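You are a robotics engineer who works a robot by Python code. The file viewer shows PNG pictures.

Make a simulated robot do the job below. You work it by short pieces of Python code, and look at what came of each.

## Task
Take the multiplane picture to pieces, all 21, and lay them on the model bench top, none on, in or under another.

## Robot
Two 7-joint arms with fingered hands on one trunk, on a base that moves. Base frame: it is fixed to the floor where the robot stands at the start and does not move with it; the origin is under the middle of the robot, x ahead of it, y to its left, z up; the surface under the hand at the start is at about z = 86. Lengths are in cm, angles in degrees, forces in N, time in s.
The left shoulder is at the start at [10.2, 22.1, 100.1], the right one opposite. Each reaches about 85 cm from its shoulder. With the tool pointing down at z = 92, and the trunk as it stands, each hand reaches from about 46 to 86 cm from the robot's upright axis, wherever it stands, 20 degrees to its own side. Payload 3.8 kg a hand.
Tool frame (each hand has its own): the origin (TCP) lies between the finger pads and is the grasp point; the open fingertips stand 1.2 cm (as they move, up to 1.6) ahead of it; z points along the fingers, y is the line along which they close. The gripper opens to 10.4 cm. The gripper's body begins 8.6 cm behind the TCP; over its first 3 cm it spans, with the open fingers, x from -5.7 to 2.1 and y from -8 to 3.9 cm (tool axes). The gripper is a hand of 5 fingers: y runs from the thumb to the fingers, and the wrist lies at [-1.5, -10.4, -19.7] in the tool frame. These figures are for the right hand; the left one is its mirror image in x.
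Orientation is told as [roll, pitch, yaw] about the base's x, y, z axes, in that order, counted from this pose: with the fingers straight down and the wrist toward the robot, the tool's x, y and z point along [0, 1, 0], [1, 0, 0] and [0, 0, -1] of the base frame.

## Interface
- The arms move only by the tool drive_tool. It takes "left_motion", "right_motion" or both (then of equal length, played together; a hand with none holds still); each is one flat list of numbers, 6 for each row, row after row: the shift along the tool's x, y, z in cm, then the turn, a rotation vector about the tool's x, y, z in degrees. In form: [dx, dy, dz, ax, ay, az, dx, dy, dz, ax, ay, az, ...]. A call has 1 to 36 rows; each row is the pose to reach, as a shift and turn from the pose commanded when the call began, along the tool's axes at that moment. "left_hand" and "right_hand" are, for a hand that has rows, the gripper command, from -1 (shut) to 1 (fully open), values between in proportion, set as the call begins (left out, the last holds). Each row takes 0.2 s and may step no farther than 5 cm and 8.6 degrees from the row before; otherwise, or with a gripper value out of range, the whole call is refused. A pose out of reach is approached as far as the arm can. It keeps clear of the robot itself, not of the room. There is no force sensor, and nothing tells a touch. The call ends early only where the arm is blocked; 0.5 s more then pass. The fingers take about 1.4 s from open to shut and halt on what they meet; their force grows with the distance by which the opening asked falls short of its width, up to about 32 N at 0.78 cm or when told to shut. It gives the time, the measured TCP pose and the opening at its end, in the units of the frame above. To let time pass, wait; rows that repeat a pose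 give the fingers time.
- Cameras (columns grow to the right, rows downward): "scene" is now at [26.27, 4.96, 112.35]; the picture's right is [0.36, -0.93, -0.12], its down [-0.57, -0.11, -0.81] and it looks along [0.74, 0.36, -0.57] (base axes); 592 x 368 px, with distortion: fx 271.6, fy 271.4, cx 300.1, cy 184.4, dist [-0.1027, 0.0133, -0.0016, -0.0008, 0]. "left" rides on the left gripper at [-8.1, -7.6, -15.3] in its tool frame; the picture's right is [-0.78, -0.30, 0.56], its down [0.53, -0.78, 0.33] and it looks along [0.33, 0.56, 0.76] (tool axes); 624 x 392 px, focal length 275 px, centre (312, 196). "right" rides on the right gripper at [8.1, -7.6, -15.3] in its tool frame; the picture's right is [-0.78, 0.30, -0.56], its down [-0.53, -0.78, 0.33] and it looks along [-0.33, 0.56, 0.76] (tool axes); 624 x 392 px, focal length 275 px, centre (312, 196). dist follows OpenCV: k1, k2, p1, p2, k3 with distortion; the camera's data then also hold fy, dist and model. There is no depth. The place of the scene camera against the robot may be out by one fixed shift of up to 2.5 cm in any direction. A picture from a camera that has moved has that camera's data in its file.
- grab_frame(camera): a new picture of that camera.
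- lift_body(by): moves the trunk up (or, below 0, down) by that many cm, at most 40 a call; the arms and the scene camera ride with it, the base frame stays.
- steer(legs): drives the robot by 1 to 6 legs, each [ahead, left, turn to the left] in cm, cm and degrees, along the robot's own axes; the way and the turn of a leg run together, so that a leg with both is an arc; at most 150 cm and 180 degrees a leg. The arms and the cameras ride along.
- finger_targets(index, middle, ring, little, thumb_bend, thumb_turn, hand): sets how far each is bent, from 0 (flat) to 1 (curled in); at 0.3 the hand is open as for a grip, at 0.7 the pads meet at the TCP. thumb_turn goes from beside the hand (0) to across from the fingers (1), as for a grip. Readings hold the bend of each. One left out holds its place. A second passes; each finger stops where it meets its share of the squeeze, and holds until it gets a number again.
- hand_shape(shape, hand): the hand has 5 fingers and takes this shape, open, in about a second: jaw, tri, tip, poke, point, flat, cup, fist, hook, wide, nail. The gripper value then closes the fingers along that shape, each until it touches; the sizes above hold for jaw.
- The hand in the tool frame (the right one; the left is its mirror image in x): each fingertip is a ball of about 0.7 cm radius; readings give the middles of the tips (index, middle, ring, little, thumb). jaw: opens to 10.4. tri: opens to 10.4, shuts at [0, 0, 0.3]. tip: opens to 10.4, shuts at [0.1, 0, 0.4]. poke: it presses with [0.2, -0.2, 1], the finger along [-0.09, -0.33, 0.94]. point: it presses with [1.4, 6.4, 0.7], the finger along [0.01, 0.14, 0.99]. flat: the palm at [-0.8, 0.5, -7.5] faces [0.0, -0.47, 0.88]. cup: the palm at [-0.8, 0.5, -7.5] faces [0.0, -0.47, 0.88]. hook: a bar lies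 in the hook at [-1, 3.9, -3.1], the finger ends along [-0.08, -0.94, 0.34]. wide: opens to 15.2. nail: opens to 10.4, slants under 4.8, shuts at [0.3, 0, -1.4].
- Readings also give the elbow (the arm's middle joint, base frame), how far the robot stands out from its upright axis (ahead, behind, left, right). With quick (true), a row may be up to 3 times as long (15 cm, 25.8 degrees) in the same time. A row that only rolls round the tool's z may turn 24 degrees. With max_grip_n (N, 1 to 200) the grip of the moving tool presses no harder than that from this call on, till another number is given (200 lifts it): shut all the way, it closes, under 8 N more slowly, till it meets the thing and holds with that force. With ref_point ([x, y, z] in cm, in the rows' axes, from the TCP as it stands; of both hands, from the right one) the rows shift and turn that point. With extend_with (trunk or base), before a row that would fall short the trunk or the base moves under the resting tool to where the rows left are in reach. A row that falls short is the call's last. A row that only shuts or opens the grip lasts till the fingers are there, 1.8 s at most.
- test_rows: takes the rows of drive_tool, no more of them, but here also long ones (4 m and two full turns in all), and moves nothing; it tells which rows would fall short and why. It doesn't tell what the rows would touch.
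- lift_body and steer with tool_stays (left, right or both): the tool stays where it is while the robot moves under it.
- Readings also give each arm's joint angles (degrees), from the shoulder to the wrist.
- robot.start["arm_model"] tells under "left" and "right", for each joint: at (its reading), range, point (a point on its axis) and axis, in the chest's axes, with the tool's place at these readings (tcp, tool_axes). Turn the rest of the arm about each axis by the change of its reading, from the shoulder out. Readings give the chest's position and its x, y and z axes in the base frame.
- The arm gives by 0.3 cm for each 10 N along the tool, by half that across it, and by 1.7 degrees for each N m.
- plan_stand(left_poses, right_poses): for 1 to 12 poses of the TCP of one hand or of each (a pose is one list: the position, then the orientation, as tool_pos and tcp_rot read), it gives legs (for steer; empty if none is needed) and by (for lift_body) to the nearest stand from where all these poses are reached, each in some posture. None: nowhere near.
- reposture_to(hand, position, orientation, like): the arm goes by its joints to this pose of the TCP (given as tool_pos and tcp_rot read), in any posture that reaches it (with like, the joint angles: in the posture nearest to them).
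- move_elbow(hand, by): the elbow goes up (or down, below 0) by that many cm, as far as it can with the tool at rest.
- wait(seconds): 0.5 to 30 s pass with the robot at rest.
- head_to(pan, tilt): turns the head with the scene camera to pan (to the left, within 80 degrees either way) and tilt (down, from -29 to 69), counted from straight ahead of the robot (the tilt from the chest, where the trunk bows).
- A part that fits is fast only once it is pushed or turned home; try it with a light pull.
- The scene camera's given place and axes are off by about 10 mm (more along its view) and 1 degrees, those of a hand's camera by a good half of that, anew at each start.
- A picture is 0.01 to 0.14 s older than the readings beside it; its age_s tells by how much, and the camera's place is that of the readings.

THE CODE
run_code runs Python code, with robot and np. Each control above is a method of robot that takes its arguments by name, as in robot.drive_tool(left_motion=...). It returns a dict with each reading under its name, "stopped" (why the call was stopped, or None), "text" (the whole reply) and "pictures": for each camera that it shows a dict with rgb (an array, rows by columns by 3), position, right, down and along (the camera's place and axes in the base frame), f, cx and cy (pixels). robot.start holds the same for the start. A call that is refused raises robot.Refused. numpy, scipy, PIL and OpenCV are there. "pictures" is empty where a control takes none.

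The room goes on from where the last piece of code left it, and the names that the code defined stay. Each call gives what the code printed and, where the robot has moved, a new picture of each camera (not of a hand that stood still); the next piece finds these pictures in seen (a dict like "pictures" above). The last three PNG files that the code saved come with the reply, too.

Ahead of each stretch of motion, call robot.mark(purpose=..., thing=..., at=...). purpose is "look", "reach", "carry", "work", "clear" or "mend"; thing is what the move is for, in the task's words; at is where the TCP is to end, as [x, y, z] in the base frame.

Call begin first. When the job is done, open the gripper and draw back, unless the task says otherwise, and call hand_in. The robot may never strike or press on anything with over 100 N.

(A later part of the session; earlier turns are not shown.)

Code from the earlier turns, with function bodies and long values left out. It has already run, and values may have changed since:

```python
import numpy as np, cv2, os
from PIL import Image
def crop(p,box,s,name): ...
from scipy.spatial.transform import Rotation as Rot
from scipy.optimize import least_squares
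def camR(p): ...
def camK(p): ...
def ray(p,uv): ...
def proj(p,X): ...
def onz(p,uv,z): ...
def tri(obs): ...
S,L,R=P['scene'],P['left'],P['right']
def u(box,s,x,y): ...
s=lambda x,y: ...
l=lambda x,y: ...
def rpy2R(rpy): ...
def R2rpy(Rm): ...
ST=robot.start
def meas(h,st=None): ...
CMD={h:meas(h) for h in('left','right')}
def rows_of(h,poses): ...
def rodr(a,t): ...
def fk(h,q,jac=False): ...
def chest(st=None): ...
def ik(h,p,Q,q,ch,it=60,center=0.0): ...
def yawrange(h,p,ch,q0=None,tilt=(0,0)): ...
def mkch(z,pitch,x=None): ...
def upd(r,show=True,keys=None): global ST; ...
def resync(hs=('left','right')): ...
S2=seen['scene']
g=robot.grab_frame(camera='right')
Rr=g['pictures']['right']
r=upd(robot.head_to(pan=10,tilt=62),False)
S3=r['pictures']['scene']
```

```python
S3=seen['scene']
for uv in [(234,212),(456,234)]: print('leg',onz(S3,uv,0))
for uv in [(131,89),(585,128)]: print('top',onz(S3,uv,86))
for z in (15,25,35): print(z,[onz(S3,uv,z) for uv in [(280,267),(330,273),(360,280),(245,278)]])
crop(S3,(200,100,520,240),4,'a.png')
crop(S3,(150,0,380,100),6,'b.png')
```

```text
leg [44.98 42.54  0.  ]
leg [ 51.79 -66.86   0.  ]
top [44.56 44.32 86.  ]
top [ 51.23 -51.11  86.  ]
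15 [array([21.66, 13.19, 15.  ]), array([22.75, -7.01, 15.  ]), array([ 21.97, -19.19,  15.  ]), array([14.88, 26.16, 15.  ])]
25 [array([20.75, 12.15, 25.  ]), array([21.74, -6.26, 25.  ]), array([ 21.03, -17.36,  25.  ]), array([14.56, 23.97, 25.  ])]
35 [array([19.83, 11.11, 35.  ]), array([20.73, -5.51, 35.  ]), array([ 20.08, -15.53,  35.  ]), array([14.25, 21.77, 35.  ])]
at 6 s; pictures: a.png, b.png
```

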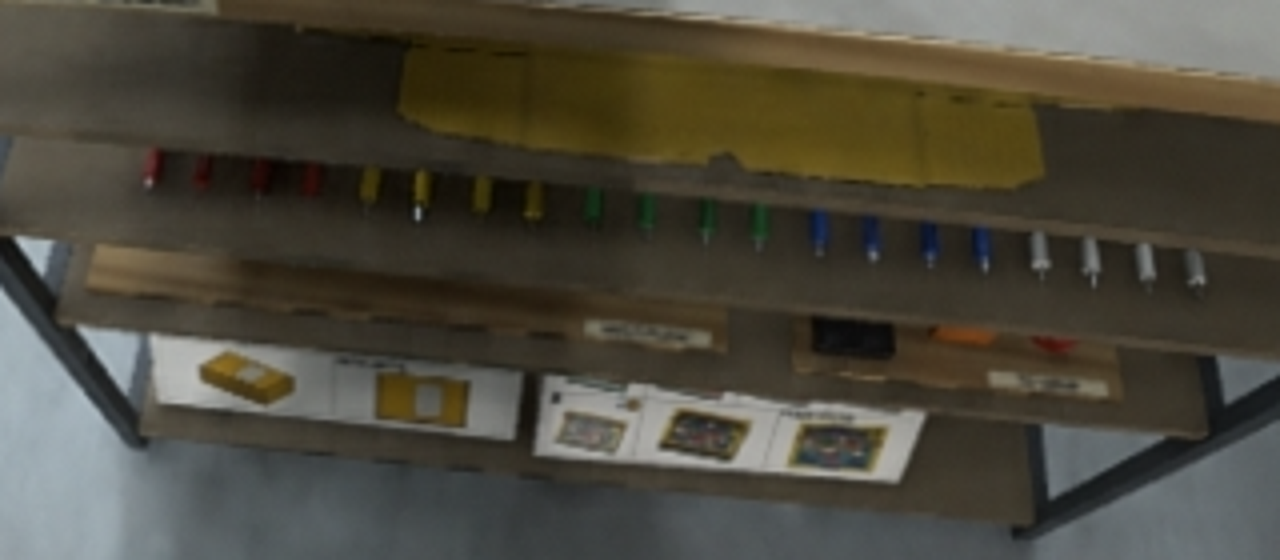

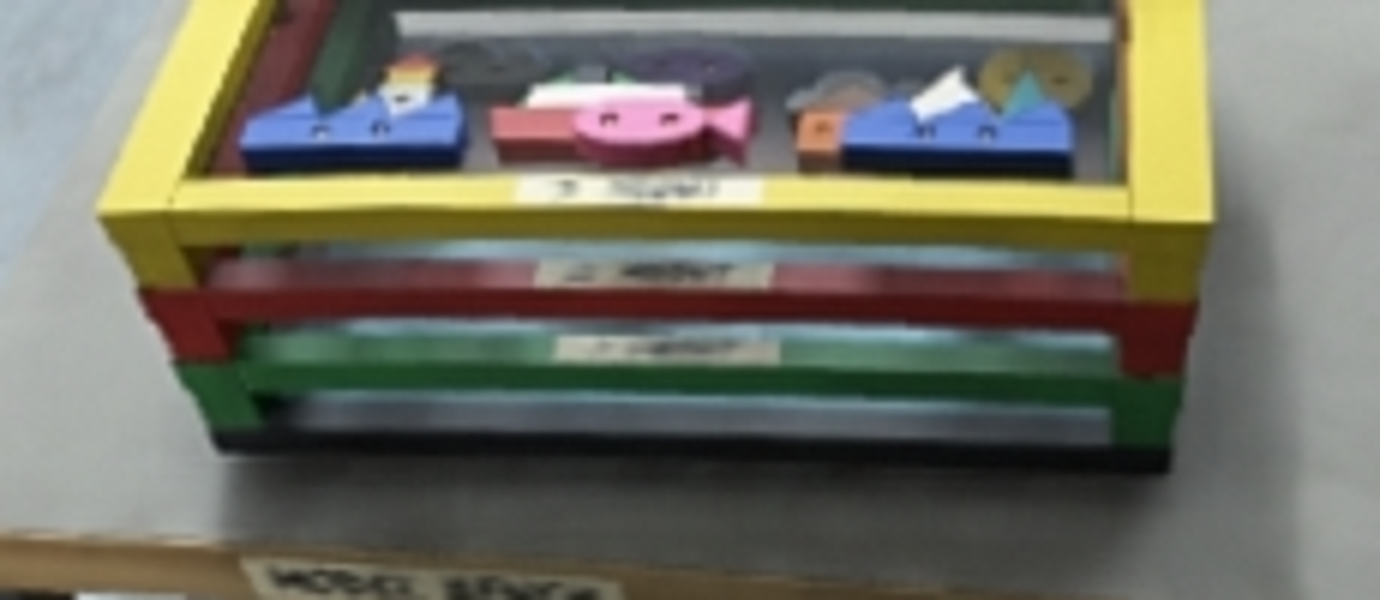

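```python
robot.mark(purpose='reach',thing='multiplane picture',at=[59.5,-1,122])
r=upd(robot.steer(legs=[[10.7,8.6,3.0]]),False)
r=upd(robot.head_to(pan=2,tilt=44))
resync()
def grab(c): return robot.grab_frame(camera=c)['pictures'][c]
VIEWS={'S0':S,'L0':L,'R0':R,'S2':S2,'S3':S3}
def snap(c,name):
    p=grab(c); p['cam']=c
    if c!='scene': p['tool']=meas(c)
    VIEWS[name]=p; return p
for k,c in(('L0','left'),('R0','right')):
    VIEWS[k]['cam']=c; VIEWS[k]['tool']=meas(c,robot.start)
for k in('S0','S2','S3'): VIEWS[k]['cam']='scene'
S4=snap('scene','S4');L1=snap('left','L1');R1=snap('right','R1')
```

```text
time: 9.3
left_tool_pos: [61.78, 39.72, 122.03]
left_tcp_rot: [0.0, 0.0, 3.0]
left_opening: 10.36
left_shape: jaw
left_bend: [0.3, 0.3, 0.3, 0.3, 0.3, 0.97]
left_fingertips: [[-0.61, 5.76, 0.26], [1.01, 5.86, 0.39], [2.82, 5.99, -0.06], [4.31, 5.7, -1.85], [-0.01, -5.88, 0.25]]
left_joint angles: [108.4, 61.1, -70.8, 98.4, 78.8, -90.0, 35.5]
left_elbow: [27.54, 55.8, 125.08]
right_tool_pos: [59.23, -1.5, 121.77]
right_tcp_rot: [-0.1, 0.0, 3.0]
right_opening: 10.35
right_shape: jaw
right_bend: [0.3, 0.3, 0.3, 0.3, 0.3, 0.97]
right_fingertips: [[0.59, 5.83, 0.28], [-1.19, 5.88, 0.36], [-2.84, 5.85, 0.0], [-4.23, 5.61, -1.85], [0.0, -5.82, 0.23]]
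right_joint angles: [118.1, 47.3, -79.9, 109.0, -98.8, 92.9, -119.3]
right_elbow: [36.27, -31.61, 129.23]
trunk travel left (down, up): [-27.8, 17.8]
robot x, y, heading: [10.83, 9.09, 2.9]
stands out: [60.4, 38.0, 53.5, 48.5]
chest position: [10.11, 8.92, 120.72]
chest axes: [[0.995, 0.0516, -0.0851], [-0.0518, 0.9987, 0.0], [0.085, 0.0044, 0.9964]]
head pan, tilt: [2.1, 44.1]
at 9 s; pictures: scene, right, left
```

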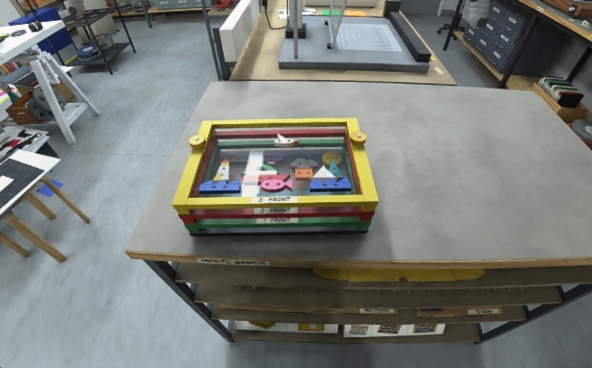

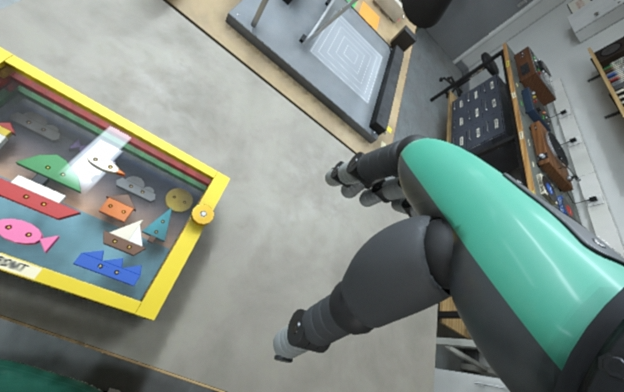

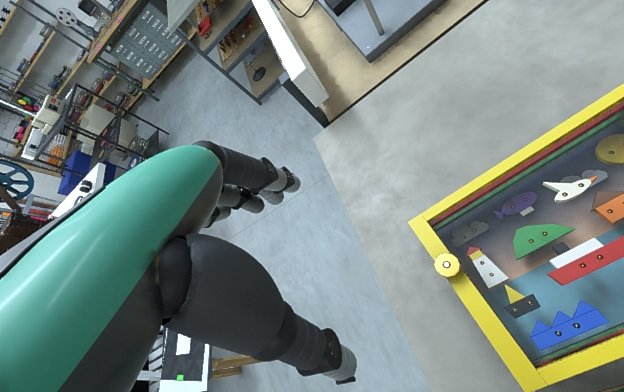

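```python
crop(R1,(0,40,240,330),4,'a.png')
crop(L1,(400,110,624,392),4,'b.png')
crop(S4,(165,105,390,245),6,'c.png')
```

```text
at 9 s; pictures: a.png, b.png, c.png
```

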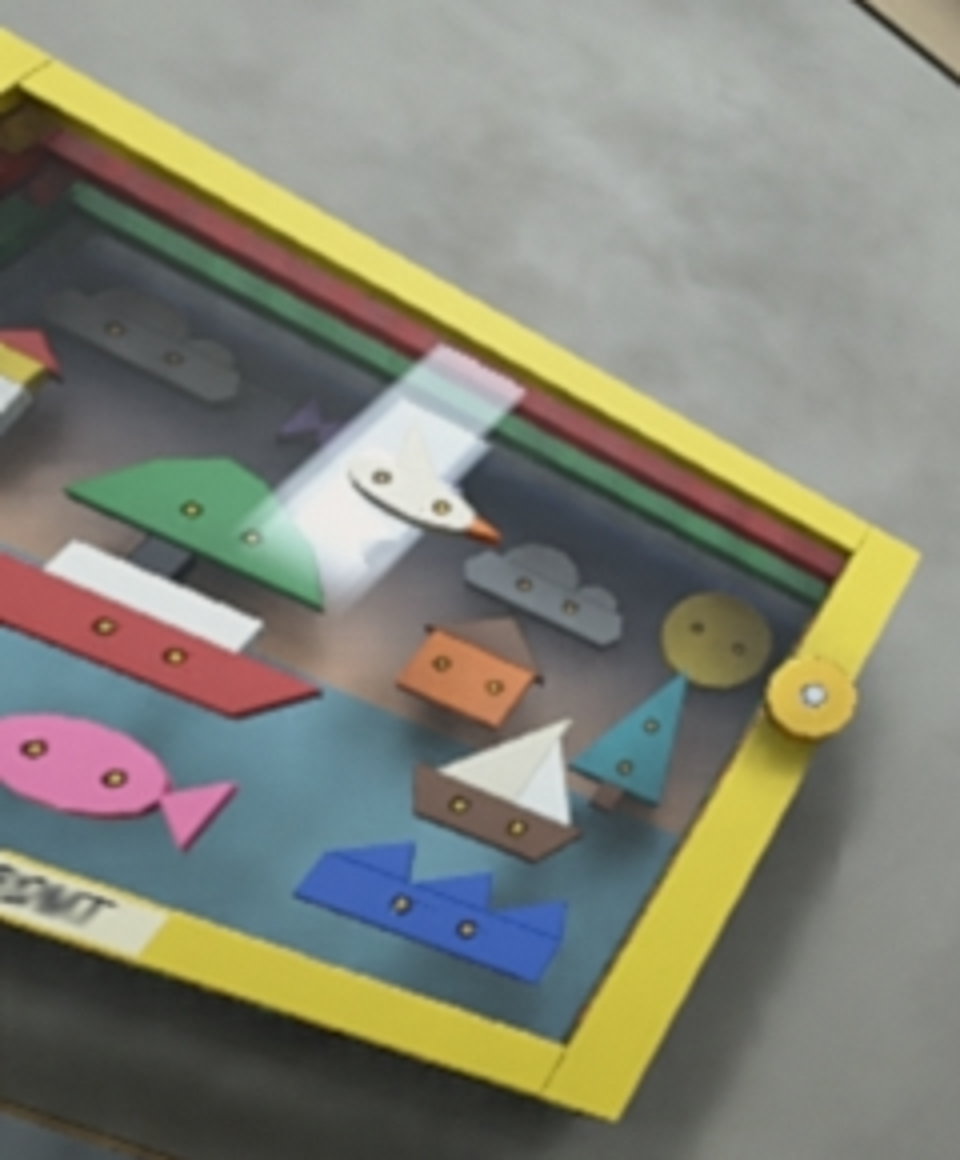

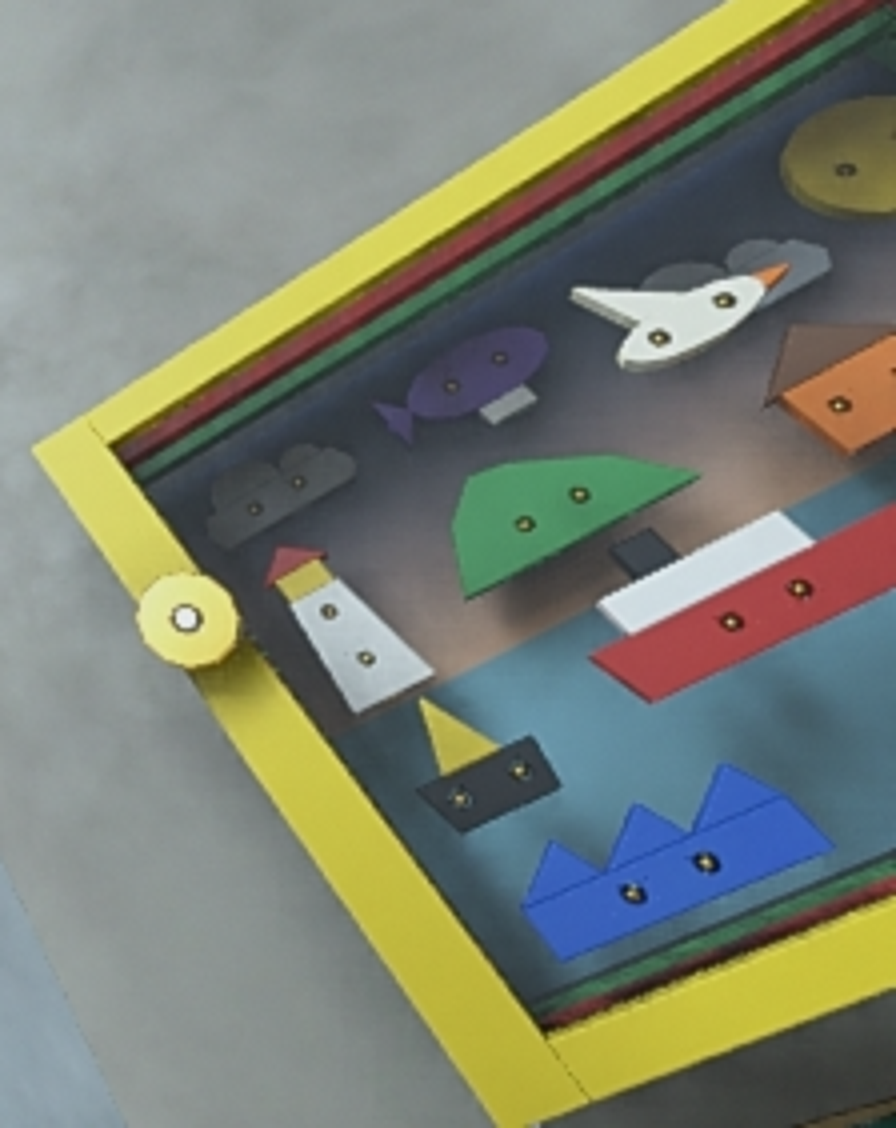

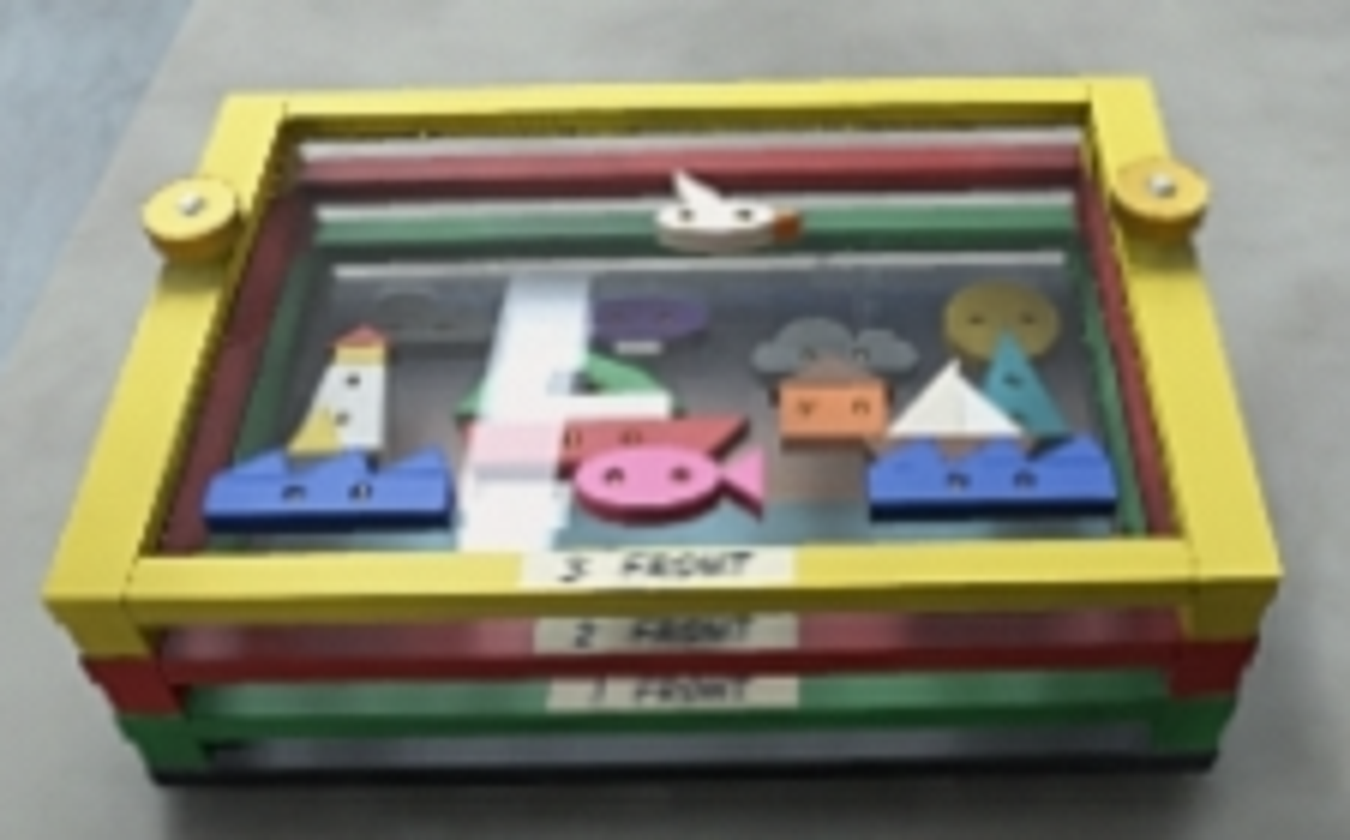

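```python
OBS={}
def addobs(view,box,s,d):
    OBS.setdefault(view,{}).update({k:u(box,s,*v) for k,v in d.items()})
addobs('L0',(310,70),4,dict(yFL=(327,1064),yBL=(51,575),yBR=(693,59),nutR=(843,168),nutL=(137,692),bird1=(460,457),bird2=(502,426),waveR1=(917,553),waveR2=(976,516),waveL1=(413,876),waveL2=(458,846),fish1=(630,719),fish2=(682,687),sail1=(799,511),sail2=(849,477),steam1=(517,671),steam2=(559,642),buoy1=(339,824),buoy2=(378,798),tree1=(763,370),tree2=(801,401),house1=(622,504),house2=(663,475),hill1=(417,612),hill2=(454,585),sun1=(655,321),sun2=(694,293),cloudR1=(554,441),cloudR2=(591,413),air1=(390,509),air2=(422,484),cloudL2=(282,594),yiFL=(357,988),yiBR=(663,123),yiFR=(1192,477)))
addobs('R0',(0,0),4,dict(yFR=(502,797),yBR=(791,366),nutR=(682,457),bird1=(246,222),bird2=(306,257),waveR1=(282,588),waveR2=(347,617),sail1=(342,539),sail2=(400,567),tree1=(536,520),tree2=(511,552),sun1=(583,454),hill1=(68,276),hill2=(128,308),steam2=(53,376),house1=(323,439),air2=(297,288),cloudL2=(45,156),yiFR=(447,728)))
addobs('R1',(0,40),4,dict(yFR=(618,1123),yBR=(921,554),nutR=(813,694),bird1=(381,477),bird2=(441,507),waveR1=(402,904),waveR2=(466,929),fish1=(34,748),fish2=(115,778),sail1=(459,805),sail2=(517,828),steam1=(104,626),steam2=(175,657),tree1=(651,726),tree2=(625,767),house1=(441,663),house2=(494,687),hill1=(191,509),hill2=(251,538),sun1=(697,628),sun2=(738,649),cloudR1=(524,584),cloudR2=(570,607),cloudL1=(114,328),cloudL2=(174,358),yiFR=(567,1045),yiBL=(20,85)))
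addobs('L1',(400,110),4,dict(yBL=(31,449),nutL=(186,618),bird1=(658,338),bird2=(724,300),waveL1=(633,893),waveL2=(706,862),steam1=(731,622),steam2=(799,588),buoy1=(460,799),buoy2=(520,771),light1=(329,611),light2=(366,658),hill1=(525,524),hill2=(580,494),house1=(840,405),sun1=(846,170),air1=(451,386),air2=(499,358),cloudL1=(254,510),cloudL2=(297,482),yiFL=(548,1036),yiBL=(108,444)))
addobs('S0',(160,70),4,dict(yFL=(85,357),yFR=(1186,386),yBL=(352,128),yBR=(1075,104),nutR=(1077,130),nutL=(291,152),waveR1=(855,311),waveR2=(920,312),waveL1=(293,306),waveL2=(341,306),fish1=(546,301),fish2=(603,301)))
addobs('S2',(60,130),6,dict(yFL=(95,643),yFR=(1200,470),yBL=(299,211),yBR=(1127,100),nutR=(1112,179),nutL=(247,297),waveR1=(924,436),waveR2=(980,429),waveL1=(333,526),waveL2=(391,517),fish1=(621,473),fish2=(680,465),bird1=(707,261),bird2=(760,255),light1=(429,450),light2=(418,483)))
addobs('S3',(150,0),6,dict(yFL=(98,214),yFR=(1216,220),waveR1=(925,130),waveR2=(987,131),waveL1=(322,130),waveL2=(380,128),fish1=(608,119),fish2=(669,119)))
addobs('S4',(165,105),6,dict(yFL=(43,598),yFR=(1282,574),yBL=(224,96),yBR=(1149,76),nutR=(1161,184),nutL=(191,203),waveR1=(958,481),waveR2=(1025,479),waveL1=(293,492),waveL2=(360,490),fish1=(614,474),fish2=(681,473),bird1=(686,215),bird2=(743,214),light1=(352,380),light2=(343,418),house1=(807,407),house2=(861,406),tree1=(1014,380),sun1=(977,319),sun2=(1024,317),steam1=(573,437),steam2=(631,437)))
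GROUP={}
for gname,names in dict(y=['yFL','yFR','yBL','yBR','yiFL','yiFR','yiBL','yiBR'],nut=['nutL','nutR']).items():
    for n in names: GROUP[n]=gname
LEVEL={'waveL':3,'waveR':3,'fish':3,'bird':3,'sail':2,'steam':2,'buoy':2,'tree':1,'house':1,'hill':1,'light':1,'sun':0,'cloudR':0,'cloudL':0,'air':0}
for n,lv in LEVEL.items():
    for i in '12': GROUP[n+i]='p%d'%lv
CAL={c:np.zeros(6) for c in('scene','left','right')}
TIPOBS=[]  # (view, tool-frame point, uv)
def corr(p,cal=None,dv=None):
    cal=CAL[p['cam']] if cal is None else cal
    if dv is not None: cal=cal+dv
    Rm=camR(p); U,_,Vt=np.linalg.svd(Rm); Rm=U@Vt
    q=dict(p); q['position']=np.array(p['position'])+Rm@cal[:3]
    R2=Rm@cv2.Rodrigues(np.radians(cal[3:]))[0]
    q['right'],q['down'],q['along']=R2.T; return q
PT={};DV={}
def ba(verbose=True):
    cnt={}
    for v,d in OBS.items():
        for n in d: cnt[n]=cnt.get(n,0)+1
    names=[n for n in cnt if cnt[n]>=2]; views=list(OBS); cams=list(CAL); gs=sorted(set(GROUP[n] for n in names if n in GROUP))
    X0=np.array([PT[n] if n in PT else tri([(corr(VIEWS[v]),OBS[v][n]) for v in views if n in OBS[v]])[0] for n in names])
    idx={n:i for i,n in enumerate(names)}
    vi={v:([idx[n] for n in OBS[v] if n in idx],np.array([OBS[v][n] for n in OBS[v] if n in idx])) for v in views}
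    gi=[[idx[n] for n in names if GROUP.get(n)==g_] for g_ in gs]
    def unpack(x): return x[:18].reshape(3,6),x[18:18+6*len(views)].reshape(-1,6),x[18+6*len(views):].reshape(-1,3)
    def res(x,det=False):
        C,D,X=unpack(x);out=[];dd={}
        for j,v in enumerate(views):
            p=VIEWS[v];q=corr(p,C[cams.index(p['cam'])],D[j]);e=proj(q,X[vi[v][0]])-vi[v][1];dd[v]=e
            out.append(e.ravel()/0.35)
            out.append(D[j]/([.08]*3+[.12]*3 if p['cam']!='scene' else [.2]*3+[.25]*3))
        for v,pt,uv in TIPOBS:
            p=VIEWS[v];q=corr(p,C[cams.index(p['cam'])]);tp,tR=p['tool'];e=proj(q,tp+tR@np.array(pt))[0]-uv;dd.setdefault('tips',[]).append(e);out.append(e/1.2)
        out.append(C[0]/([1.2]*3+[.8]*3));out.append((C[1:]/([.4]*3+[.45]*3)).ravel())
        for ii in gi: out.append((X[ii,2]-X[ii,2].mean())/0.03)
        return dd if det else np.concatenate(out)
    x0=np.r_[np.concatenate([CAL[c] for c in cams]),np.concatenate([DV.get(v,np.zeros(6)) for v in views]),X0.ravel()]
    sol=least_squares(res,x0,loss='soft_l1',f_scale=2.0,max_nfev=25)
    C,D,X=unpack(sol.x)
    for i,c in enumerate(cams): CAL[c]=C[i]
    for j,v in enumerate(views): DV[v]=D[j]
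    for n in names: PT[n]=X[idx[n]]
    cov=np.linalg.inv(sol.jac.T@sol.jac);sd=np.sqrt(np.diag(cov))
    if verbose:
        dd=res(sol.x,True)
        for v in views: print(v,'rms %.2f max %.2f'%(np.sqrt((dd[v]**2).mean()),np.abs(dd[v]).max()),D[views.index(v)])
        if 'tips' in dd: print('tips',np.array(dd['tips']).round(1).tolist())
        for i,c in enumerate(cams): print(c,CAL[c],sd[6*i:6*i+6])
        print('point sd',sd[-3:])
ba()
for n in sorted(PT): print(n,PT[n])
def tipview(p,h,st,name,box=None,s=5):
    q=corr(p);tp,tR=p['tool'];T=np.array(st[h+'_fingertips']);uv=proj(q,tp+T@tR.T)
    box=box or (230,130,400,392)
    im=np.array(Image.fromarray(p['rgb']).crop(box).resize(((box[2]-box[0])*s,(box[3]-box[1])*s),Image.BICUBIC))
    for t,w in zip(T,uv):
        d=np.linalg.norm(tp+tR@t-q['position'])
        cv2.circle(im,(int((w[0]+.5-box[0])*s),int((w[1]+.5-box[1])*s)),int(0.7*275/d*s),(255,0,0),1)
    Image.fromarray(im).save(name);return uv
print(tipview(R1,'right',ST,'a.png',(250,140,420,380),4));print(tipview(L1,'left',ST,'b.png',(210,150,380,392),4))
```

```text
L0 rms 0.18 max 0.76 [ 0.    0.03  0.08 -0.04 -0.04  0.04]
R0 rms 0.15 max 0.53 [ 0.03  0.06 -0.01 -0.02 -0.01 -0.1 ]
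R1 rms 0.14 max 0.51 [-0.02 -0.04 -0.01  0.05 -0.01  0.09]
L1 rms 0.12 max 0.37 [ 0.   -0.04 -0.07  0.05  0.07 -0.05]
S0 rms 0.18 max 0.40 [ 0.01 -0.06  0.12 -0.11  0.03 -0.06]
S2 rms 0.14 max 0.31 [-0.05  0.16 -0.05  0.05 -0.06  0.01]
S3 rms 0.13 max 0.21 [ 0.03 -0.11 -0.01  0.11 -0.    0.06]
S4 rms 0.17 max 0.43 [-0.02  0.02 -0.04 -0.01 -0.02 -0.02]
scene [-1.14  0.13  0.93  0.45 -0.49 -0.12] [0.31 0.32 0.3  0.18 0.21 0.2 ]
left [ 0.16 -0.26  0.25  0.1   0.33 -0.14] [0.28 0.28 0.28 0.22 0.24 0.22]
right [ 0.26  0.49 -0.57  0.36 -0.46 -0.2 ] [0.29 0.29 0.3  0.21 0.22 0.22]
point sd [0.35 0.32 0.41]
air1 [67.82 22.84 89.55]
air2 [68.05 21.04 89.55]
bird1 [64.57 19.24 97.2 ]
bird2 [64.77 17.45 97.2 ]
buoy1 [55.45 30.22 94.39]
buoy2 [55.65 28.44 94.39]
cloudL1 [66.68 30.79 89.55]
cloudL2 [66.93 28.98 89.55]
cloudR1 [66.63 15.68 89.55]
cloudR2 [66.83 13.9  89.56]
fish1 [53.69 19.57 97.2 ]
fish2 [53.89 17.78 97.2 ]
hill1 [62.23 23.98 91.6 ]
hill2 [62.42 22.2  91.61]
house1 [62.01 15.33 91.61]
house2 [62.22 13.54 91.6 ]
light1 [61.96 30.49 91.6 ]
light2 [60.18 30.29 91.6 ]
nutL [62.23 34.18 98.74]
nutR [65.59  4.68 98.73]
sail1 [57.83 11.42 94.39]
sail2 [58.04  9.64 94.38]
steam1 [57.44 21.81 94.39]
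steam2 [57.65 20.03 94.38]
sun1 [68.91  9.79 89.56]
sun2 [69.11  8.02 89.56]
tree1 [63.88  8.61 91.6 ]
tree2 [62.12  8.41 91.6 ]
waveL1 [52.29 28.02 97.2 ]
waveL2 [52.5  26.25 97.21]
waveR1 [54.33 10.39 97.19]
waveR2 [54.52  8.63 97.2 ]
yBL [69.96 36.28 97.13]
yBR [73.61  4.5  97.14]
yFL [48.19 33.54 97.14]
yFR [51.87  1.93 97.13]
yiBL [68.92 33.74 97.13]
yiFL [49.91 31.53 97.13]
yiFR [52.98  4.37 97.15]
[[324.42 174.1 ]
 [340.19 186.03]
 [357.24 195.48]
 [384.52 199.35]
 [276.94 324.28]]
[[293.74 183.39]
 [279.18 194.1 ]
 [258.9  202.89]
 [229.89 208.66]
 [340.46 347.49]]
at 9 s; pictures: a.png, b.png
```

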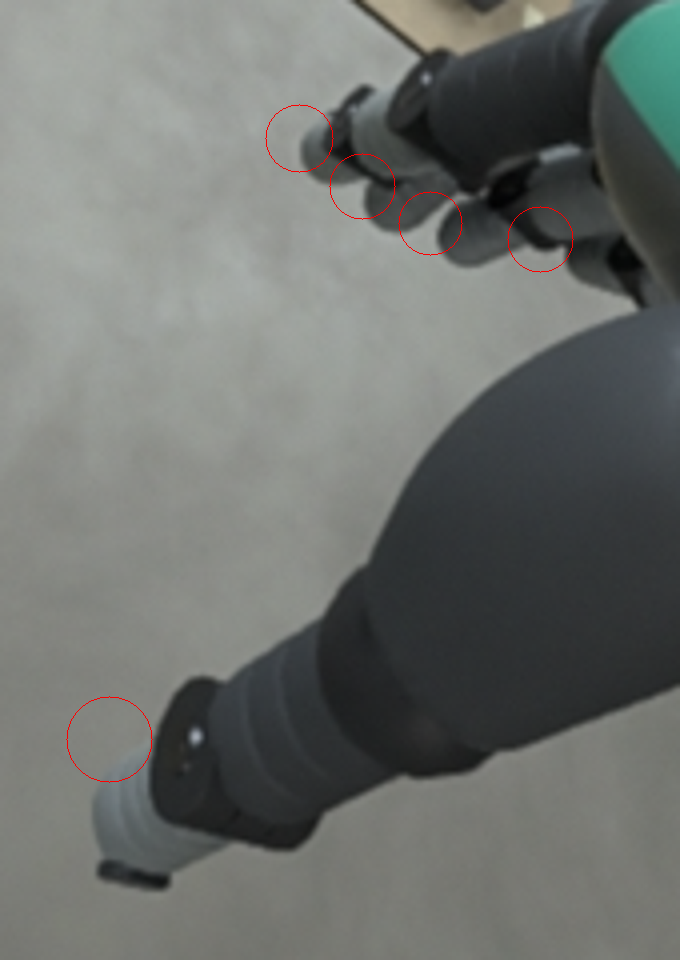

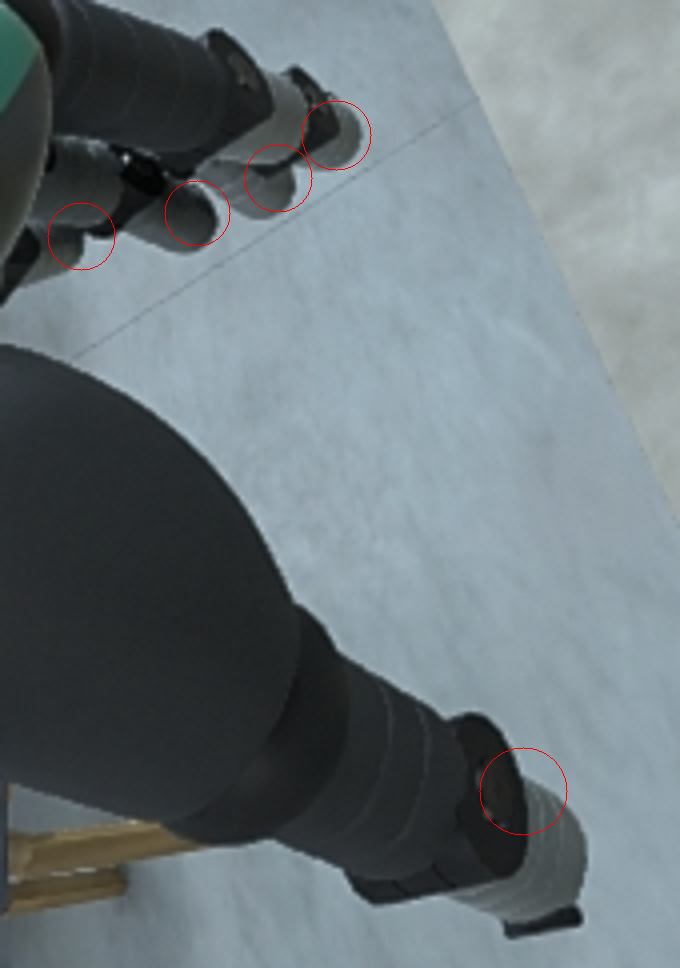

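```python
TIPOBS.clear()
for t,uv in zip(ST['right_fingertips'],[(333,176.75),(348.5,189.25),(366.75,198.25),(398.75,204),(283.75,344.5)]): TIPOBS.append(('R1',t,np.array(uv)))
for t,uv in zip(ST['left_fingertips'],[(291.75,183.25),(275.25,196.25),(256,204.5),(222.5,210.25),(345.25,365)]): TIPOBS.append(('L1',t,np.array(uv)))
addobs('S0',(160,70),4,dict(bFR=(1120,661),bFL=(178,579)))
addobs('S4',(165,105),6,dict(bFR=(1215,769),bFL=(157,786)))
addobs('S3',(150,0),6,dict(bFR=(1171,474),bFL=(219,452)))
addobs('R0',(0,0),4,dict(bFR=(492,872)))
GROUP['bFR']=GROUP['bFL']='bench'
ba()
for n in ['bFL','bFR','yFL','yFR','yBL','yBR','nutL','nutR','waveL1','sail1','tree1','sun1']: print(n,PT[n])
```

```text
L0 rms 0.18 max 0.76 [ 0.03  0.04  0.06 -0.07 -0.04  0.02]
R0 rms 0.19 max 0.69 [ 0.04  0.07 -0.06 -0.02 -0.01 -0.14]
R1 rms 0.14 max 0.54 [-0.02 -0.06 -0.01  0.05 -0.01  0.1 ]
L1 rms 0.13 max 0.42 [ 0.01 -0.06 -0.04  0.06  0.06 -0.06]
S0 rms 0.20 max 0.50 [ 0.24  0.17  0.15 -0.15  0.07 -0.02]
S2 rms 0.15 max 0.33 [-0.18  0.27 -0.14 -0.04 -0.12  0.01]
S3 rms 0.15 max 0.30 [ 0.02 -0.4   0.05  0.28  0.04  0.02]
S4 rms 0.17 max 0.42 [-0.1  -0.09 -0.01 -0.02 -0.04 -0.02]
tips [[-0.4, 0.4], [0.7, 0.5], [0.5, 1.5], [-2.0, 0.1], [0.3, -2.1], [0.3, 0.3], [1.3, -1.3], [-1.1, -0.1], [1.0, 0.5], [-1.6, 0.3]]
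scene [-1.3   0.52  2.24  0.46 -0.53 -0.1 ] [0.19 0.21 0.16 0.18 0.19 0.17]
left [ 0.15 -0.37  1.73 -0.    0.44 -0.04] [0.08 0.08 0.1  0.19 0.21 0.15]
right [-0.24  0.11  0.77  0.29 -0.67 -0.17] [0.08 0.08 0.12 0.19 0.19 0.15]
point sd [0.16 0.16 0.31]
bFL [49.06 34.11 86.25]
bFR [52.71  2.31 86.25]
yFL [48.97 34.04 95.77]
yFR [52.66  2.23 95.75]
yBL [70.85 36.77 95.76]
yBR [74.48  4.81 95.76]
nutL [63.09 34.67 97.37]
nutR [66.45  4.99 97.36]
waveL1 [53.08 28.48 95.83]
sail1 [58.63 11.77 93.01]
tree1 [64.71  8.95 90.21]
sun1 [69.74 10.14 88.17]
at 9 s; pictures: none, as the robot has not moved
```

```python
import inspect
PRI_S=np.array([1.2,1.2,2.0,.8,.8,.8]);PRI_H=np.array([.5,.5,1.1,.5,.5,.5])
def ba(verbose=True):
    cnt={}
    for v,d in OBS.items():
        for n in d: cnt[n]=cnt.get(n,0)+1
    names=[n for n in cnt if cnt[n]>=2]; views=list(OBS); cams=list(CAL); gs=sorted(set(GROUP[n] for n in names if n in GROUP))
    X0=np.array([PT[n] if n in PT else tri([(corr(VIEWS[v]),OBS[v][n]) for v in views if n in OBS[v]])[0] for n in names])
    idx={n:i for i,n in enumerate(names)}
    vi={v:([idx[n] for n in OBS[v] if n in idx],np.array([OBS[v][n] for n in OBS[v] if n in idx])) for v in views}
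    gi=[[idx[n] for n in names if GROUP.get(n)==g_] for g_ in gs]
    def unpack(x): return x[:18].reshape(3,6),x[18:18+6*len(views)].reshape(-1,6),x[18+6*len(views):].reshape(-1,3)
    def res(x,det=False):
        C,D,X=unpack(x);out=[];dd={}
        for j,v in enumerate(views):
            p=VIEWS[v];q=corr(p,C[cams.index(p['cam'])],D[j]);e=proj(q,X[vi[v][0]])-vi[v][1];dd[v]=e
            out.append(e.ravel()/0.35)
            out.append(D[j]/([.08]*3+[.12]*3 if p['cam']!='scene' else [.2]*3+[.25]*3))
        for v,pt,uv in TIPOBS:
            p=VIEWS[v];q=corr(p,C[cams.index(p['cam'])]);tp,tR=p['tool'];e=proj(q,tp+tR@np.array(pt))[0]-uv;dd.setdefault('tips',[]).append(e);out.append(e/2.0)
        out.append(C[0]/PRI_S);out.append((C[1:]/PRI_H).ravel())
        for ii in gi: out.append((X[ii,2]-X[ii,2].mean())/0.03)
        return dd if det else np.concatenate(out)
    x0=np.r_[np.concatenate([CAL[c] for c in cams]),np.concatenate([DV.get(v,np.zeros(6)) for v in views]),X0.ravel()]
    sol=least_squares(res,x0,loss='soft_l1',f_scale=2.0,max_nfev=20)
    C,D,X=unpack(sol.x)
    for i,c in enumerate(cams): CAL[c]=C[i]
    for j,v in enumerate(views): DV[v]=D[j]
    for n in names: PT[n]=X[idx[n]]
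    cov=np.linalg.inv(sol.jac.T@sol.jac);sd=np.sqrt(np.diag(cov))
    if verbose:
        dd=res(sol.x,True)
        for v in views: print(v,'rms %.2f max %.2f'%(np.sqrt((dd[v]**2).mean()),np.abs(dd[v]).max()),D[views.index(v)])
        if 'tips' in dd: print('tips',np.array(dd['tips']).round(1).tolist())
        for i,c in enumerate(cams): print(c,CAL[c],sd[6*i:6*i+6])
        print('point sd',sd[-3:])
ba()
def cv_(v): return corr(VIEWS[v],dv=DV.get(v))
def stackframe():
    global SC,SA,SR
    cs=np.array([PT[k] for k in('yFL','yFR','yBL','yBR')]);SC=cs.mean(0)
    d=(cs[0]-cs[1])+(cs[2]-cs[3]);SA=np.degrees(np.arctan2(-d[0],d[1]));SR=Rot.from_euler('z',SA,degrees=True).as_matrix()
stackframe()
def toS(X): X=np.array(X,float);r_=(X-[SC[0],SC[1],0])@SR;return r_
def frS(a,b,z): return np.array([SC[0],SC[1],0])+SR@np.array([a,b,z])
print(SC,SA)
for n in sorted(PT): print(n,toS(PT[n]),end='; ')
def ortho(q,z,ar=(-12,12),br=(-17,17),s=40,fr=None,grid=True,marks=()):
    fr=fr or frS
    H=int((ar[1]-ar[0])*s);W=int((br[1]-br[0])*s)
    A=ar[1]-(np.arange(H)+.5)/s;B=br[1]-(np.arange(W)+.5)/s
    o=fr(0,0,z);ea=fr(1,0,z)-o;eb=fr(0,1,z)-o
    X=o+A[:,None,None]*ea+B[None,:,None]*eb
    uv=proj(q,X.reshape(-1,3)).reshape(H,W,2).astype(np.float32)
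    im=cv2.remap(q['rgb'],uv[...,0],uv[...,1],cv2.INTER_CUBIC)
    if grid:
        st=1 if s>=30 else (2 if s>=18 else 5)
        for a in range(int(np.ceil(ar[0])),int(ar[1])+1):
            if a%st: continue
            y=int((ar[1]-a)*s);cv2.putText(im,str(a),(2,y+4),0,0.4,(255,255,255),1)
            for b in range(int(np.ceil(br[0])),int(br[1])+1):
                if b%st==0: cv2.circle(im,(int((br[1]-b)*s),y),1,(255,255,255) if (a%5 or b%5) else (255,0,0),-1)
        for b in range(int(np.ceil(br[0])),int(br[1])+1):
            if b%st==0: cv2.putText(im,str(b),(int((br[1]-b)*s)-8,12),0,0.4,(255,255,255),1)
    for a,b,r_ in marks: cv2.circle(im,(int((br[1]-b)*s),int((ar[1]-a)*s)),int(r_*s),(255,0,0),1)
    return im
def save(im,n): Image.fromarray(im).save(n)
save(ortho(cv_('L0'),PT['waveL1'][2]),'a.png');save(ortho(cv_('R1'),PT['waveL1'][2]),'b.png')
```

```text
L0 rms 0.18 max 0.76 [ 0.02  0.04  0.05 -0.06 -0.04  0.03]
R0 rms 0.19 max 0.65 [ 0.04  0.07 -0.05 -0.03 -0.   -0.13]
R1 rms 0.14 max 0.52 [-0.02 -0.07  0.    0.05 -0.    0.1 ]
L1 rms 0.12 max 0.40 [ 0.01 -0.05 -0.05  0.05  0.07 -0.06]
S0 rms 0.20 max 0.52 [ 0.25  0.16  0.13 -0.15  0.07 -0.02]
S2 rms 0.15 max 0.33 [-0.19  0.27 -0.13 -0.04 -0.13  0.01]
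S3 rms 0.15 max 0.30 [ 0.02 -0.39  0.04  0.28  0.05  0.02]
S4 rms 0.17 max 0.42 [-0.1  -0.08 -0.02 -0.02 -0.04 -0.02]
tips [[-0.5, 0.7], [0.5, 0.8], [0.2, 1.7], [-2.4, 0.3], [0.4, -2.6], [0.3, 0.3], [1.2, -1.3], [-1.2, -0.1], [1.0, 0.5], [-2.0, 0.2]]
scene [-1.3   0.49  2.25  0.48 -0.53 -0.13] [0.2  0.23 0.18 0.18 0.2  0.17]
left [ 0.17 -0.37  1.71  0.01  0.42 -0.1 ] [0.1  0.09 0.14 0.21 0.22 0.17]
right [-0.26  0.11  0.69  0.32 -0.59 -0.21] [0.09 0.1  0.15 0.2  0.2  0.16]
point sd [0.17 0.17 0.35]
[61.74 19.45 95.81] 6.590866851627661
air1 [ 7.31  2.97 88.21]; air2 [ 7.34  1.15 88.21]; bFL [-10.91  15.99  86.3 ]; bFR [-10.91 -16.    86.3 ]; bird1 [ 3.68 -0.25 95.88]; bird2 [ 3.67 -2.06 95.87]; buoy1 [-4.17 11.77 93.06]; buoy2 [-4.17  9.97 93.06]; cloudL1 [ 7.09 11.05 88.22]; cloudL2 [ 7.13  9.2  88.22]; cloudR1 [ 5.29 -4.04 88.21]; cloudR2 [ 5.29 -5.84 88.22]; fish1 [-7.15  1.33 95.88]; fish2 [-7.15 -0.48 95.88]; hill1 [ 1.87  4.76 90.27]; hill2 [ 1.86  2.96 90.27]; house1 [ 0.66 -3.85 90.27]; house2 [ 0.66 -5.66 90.27]; light1 [ 2.36 11.29 90.26]; light2 [ 0.56 11.29 90.27]; nutL [ 3.07 14.94 97.42]; nutR [  3.03 -14.91  97.41]; sail1 [-3.96 -7.28 93.06]; sail2 [-3.95 -9.08 93.05]; steam1 [-3.15  3.14 93.07]; steam2 [-3.14  1.34 93.06]; sun1 [  6.89 -10.17  88.22]; sun2 [  6.89 -11.96  88.22]; tree1 [  1.75 -10.78  90.26]; tree2 [ -0.03 -10.78  90.26]; waveL1 [-7.57  9.94 95.88]; waveL2 [-7.56  8.15 95.89]; waveR1 [-7.56 -7.91 95.87]; waveR2 [-7.58 -9.69 95.88]; yBL [11.02 16.15 95.81]; yBR [ 10.99 -16.    95.81]; yFL [-11.02  15.92  95.82]; yFR [-10.99 -16.07  95.8 ]; yiBL [ 9.69 13.73 95.81]; yiFL [-9.54 13.72 95.81]; yiFR [ -9.6  -13.77  95.83];
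at 9 s; pictures: a.png, b.png
```

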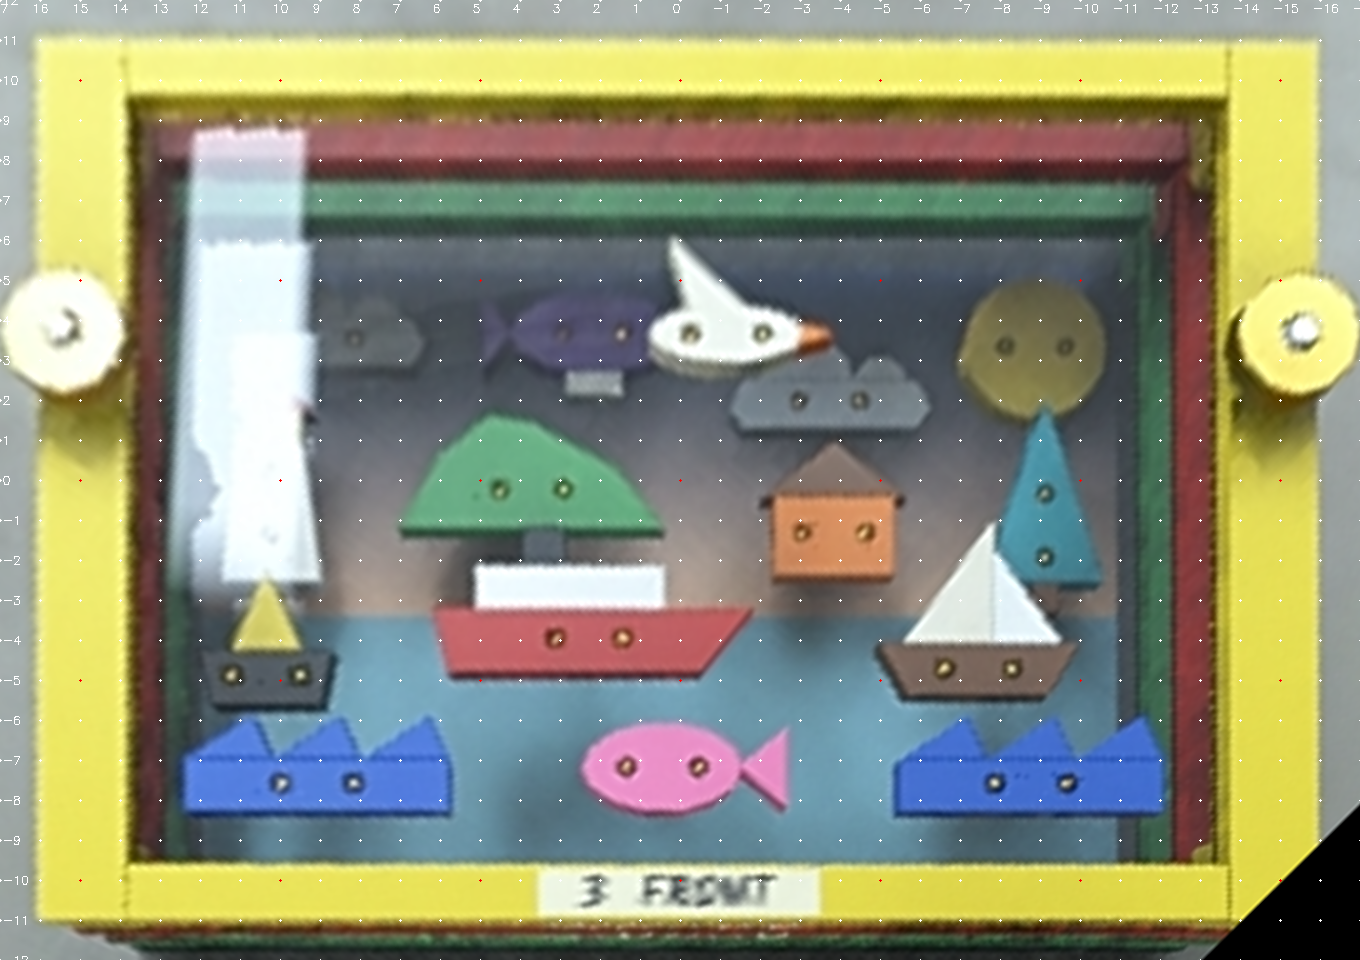

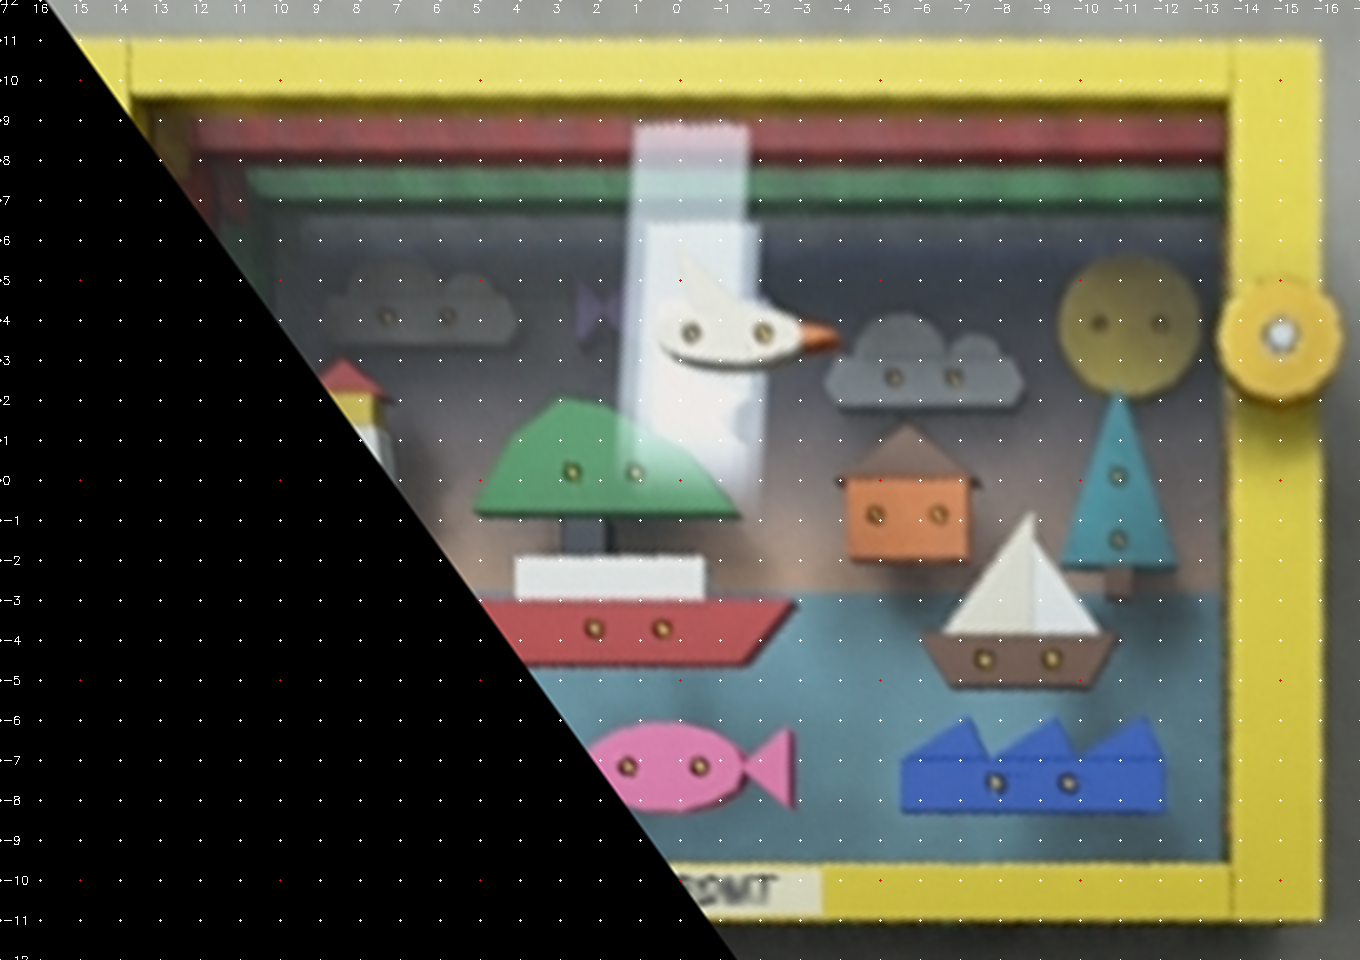

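```python
q0=np.array(ST['right_joint angles']);qf=q0.copy();qf[4]+=180;qf[5]*=-1;qf[6]+=180
tp=frS(2,-8,113);q1,e,ps=ik('right',tp,rpy2R([0,0,SA]),qf,chest(),center=5);print(tp,q1,e,ps[3])
c,C=chest()
for t in np.linspace(0,1,9):
    p,Q=fk('right',q0+(q1-q0)*t);print(C@p+c,C@(p+Q@[8.1,-7.6,-15.3])+c)
def two(z,name):
    a=ortho(cv_('L1'),z,(-10,11),(0,15),40);b=ortho(cv_('R1'),z,(-10,11),(-15,0),40);save(np.hstack([a,b]),name)
two(93.06,'a.png');two(90.27,'b.png');two(88.22,'c.png')
```

```text
[ 64.64  11.73 113.  ] [110.39  24.96 -88.28  94.14  70.82 -82.1   66.93] 0.0009394074833417175 [ 42.34 -21.21 127.91]
[ 59.2   -1.5  121.99] [ 51.19   6.19 137.29]
[ 54.9   11.3  123.58] [ 52.49   8.49 142.12]
[ 51.66  19.96 130.89] [ 56.63   7.59 144.29]
[ 53.56  23.3  139.54] [ 61.1    6.04 141.08]
[ 60.46  22.51 143.94] [ 62.12   6.34 134.28]
[ 68.44  19.77 141.15] [ 58.97   9.13 128.71]
[ 72.89  16.81 132.4 ] [ 55.02  13.23 127.36]
[ 71.43  14.23 121.64] [ 54.04  16.91 128.56]
[ 64.64  11.73 113.  ] [ 56.16  18.91 128.3 ]
at 9 s; pictures: a.png, b.png, c.png
```

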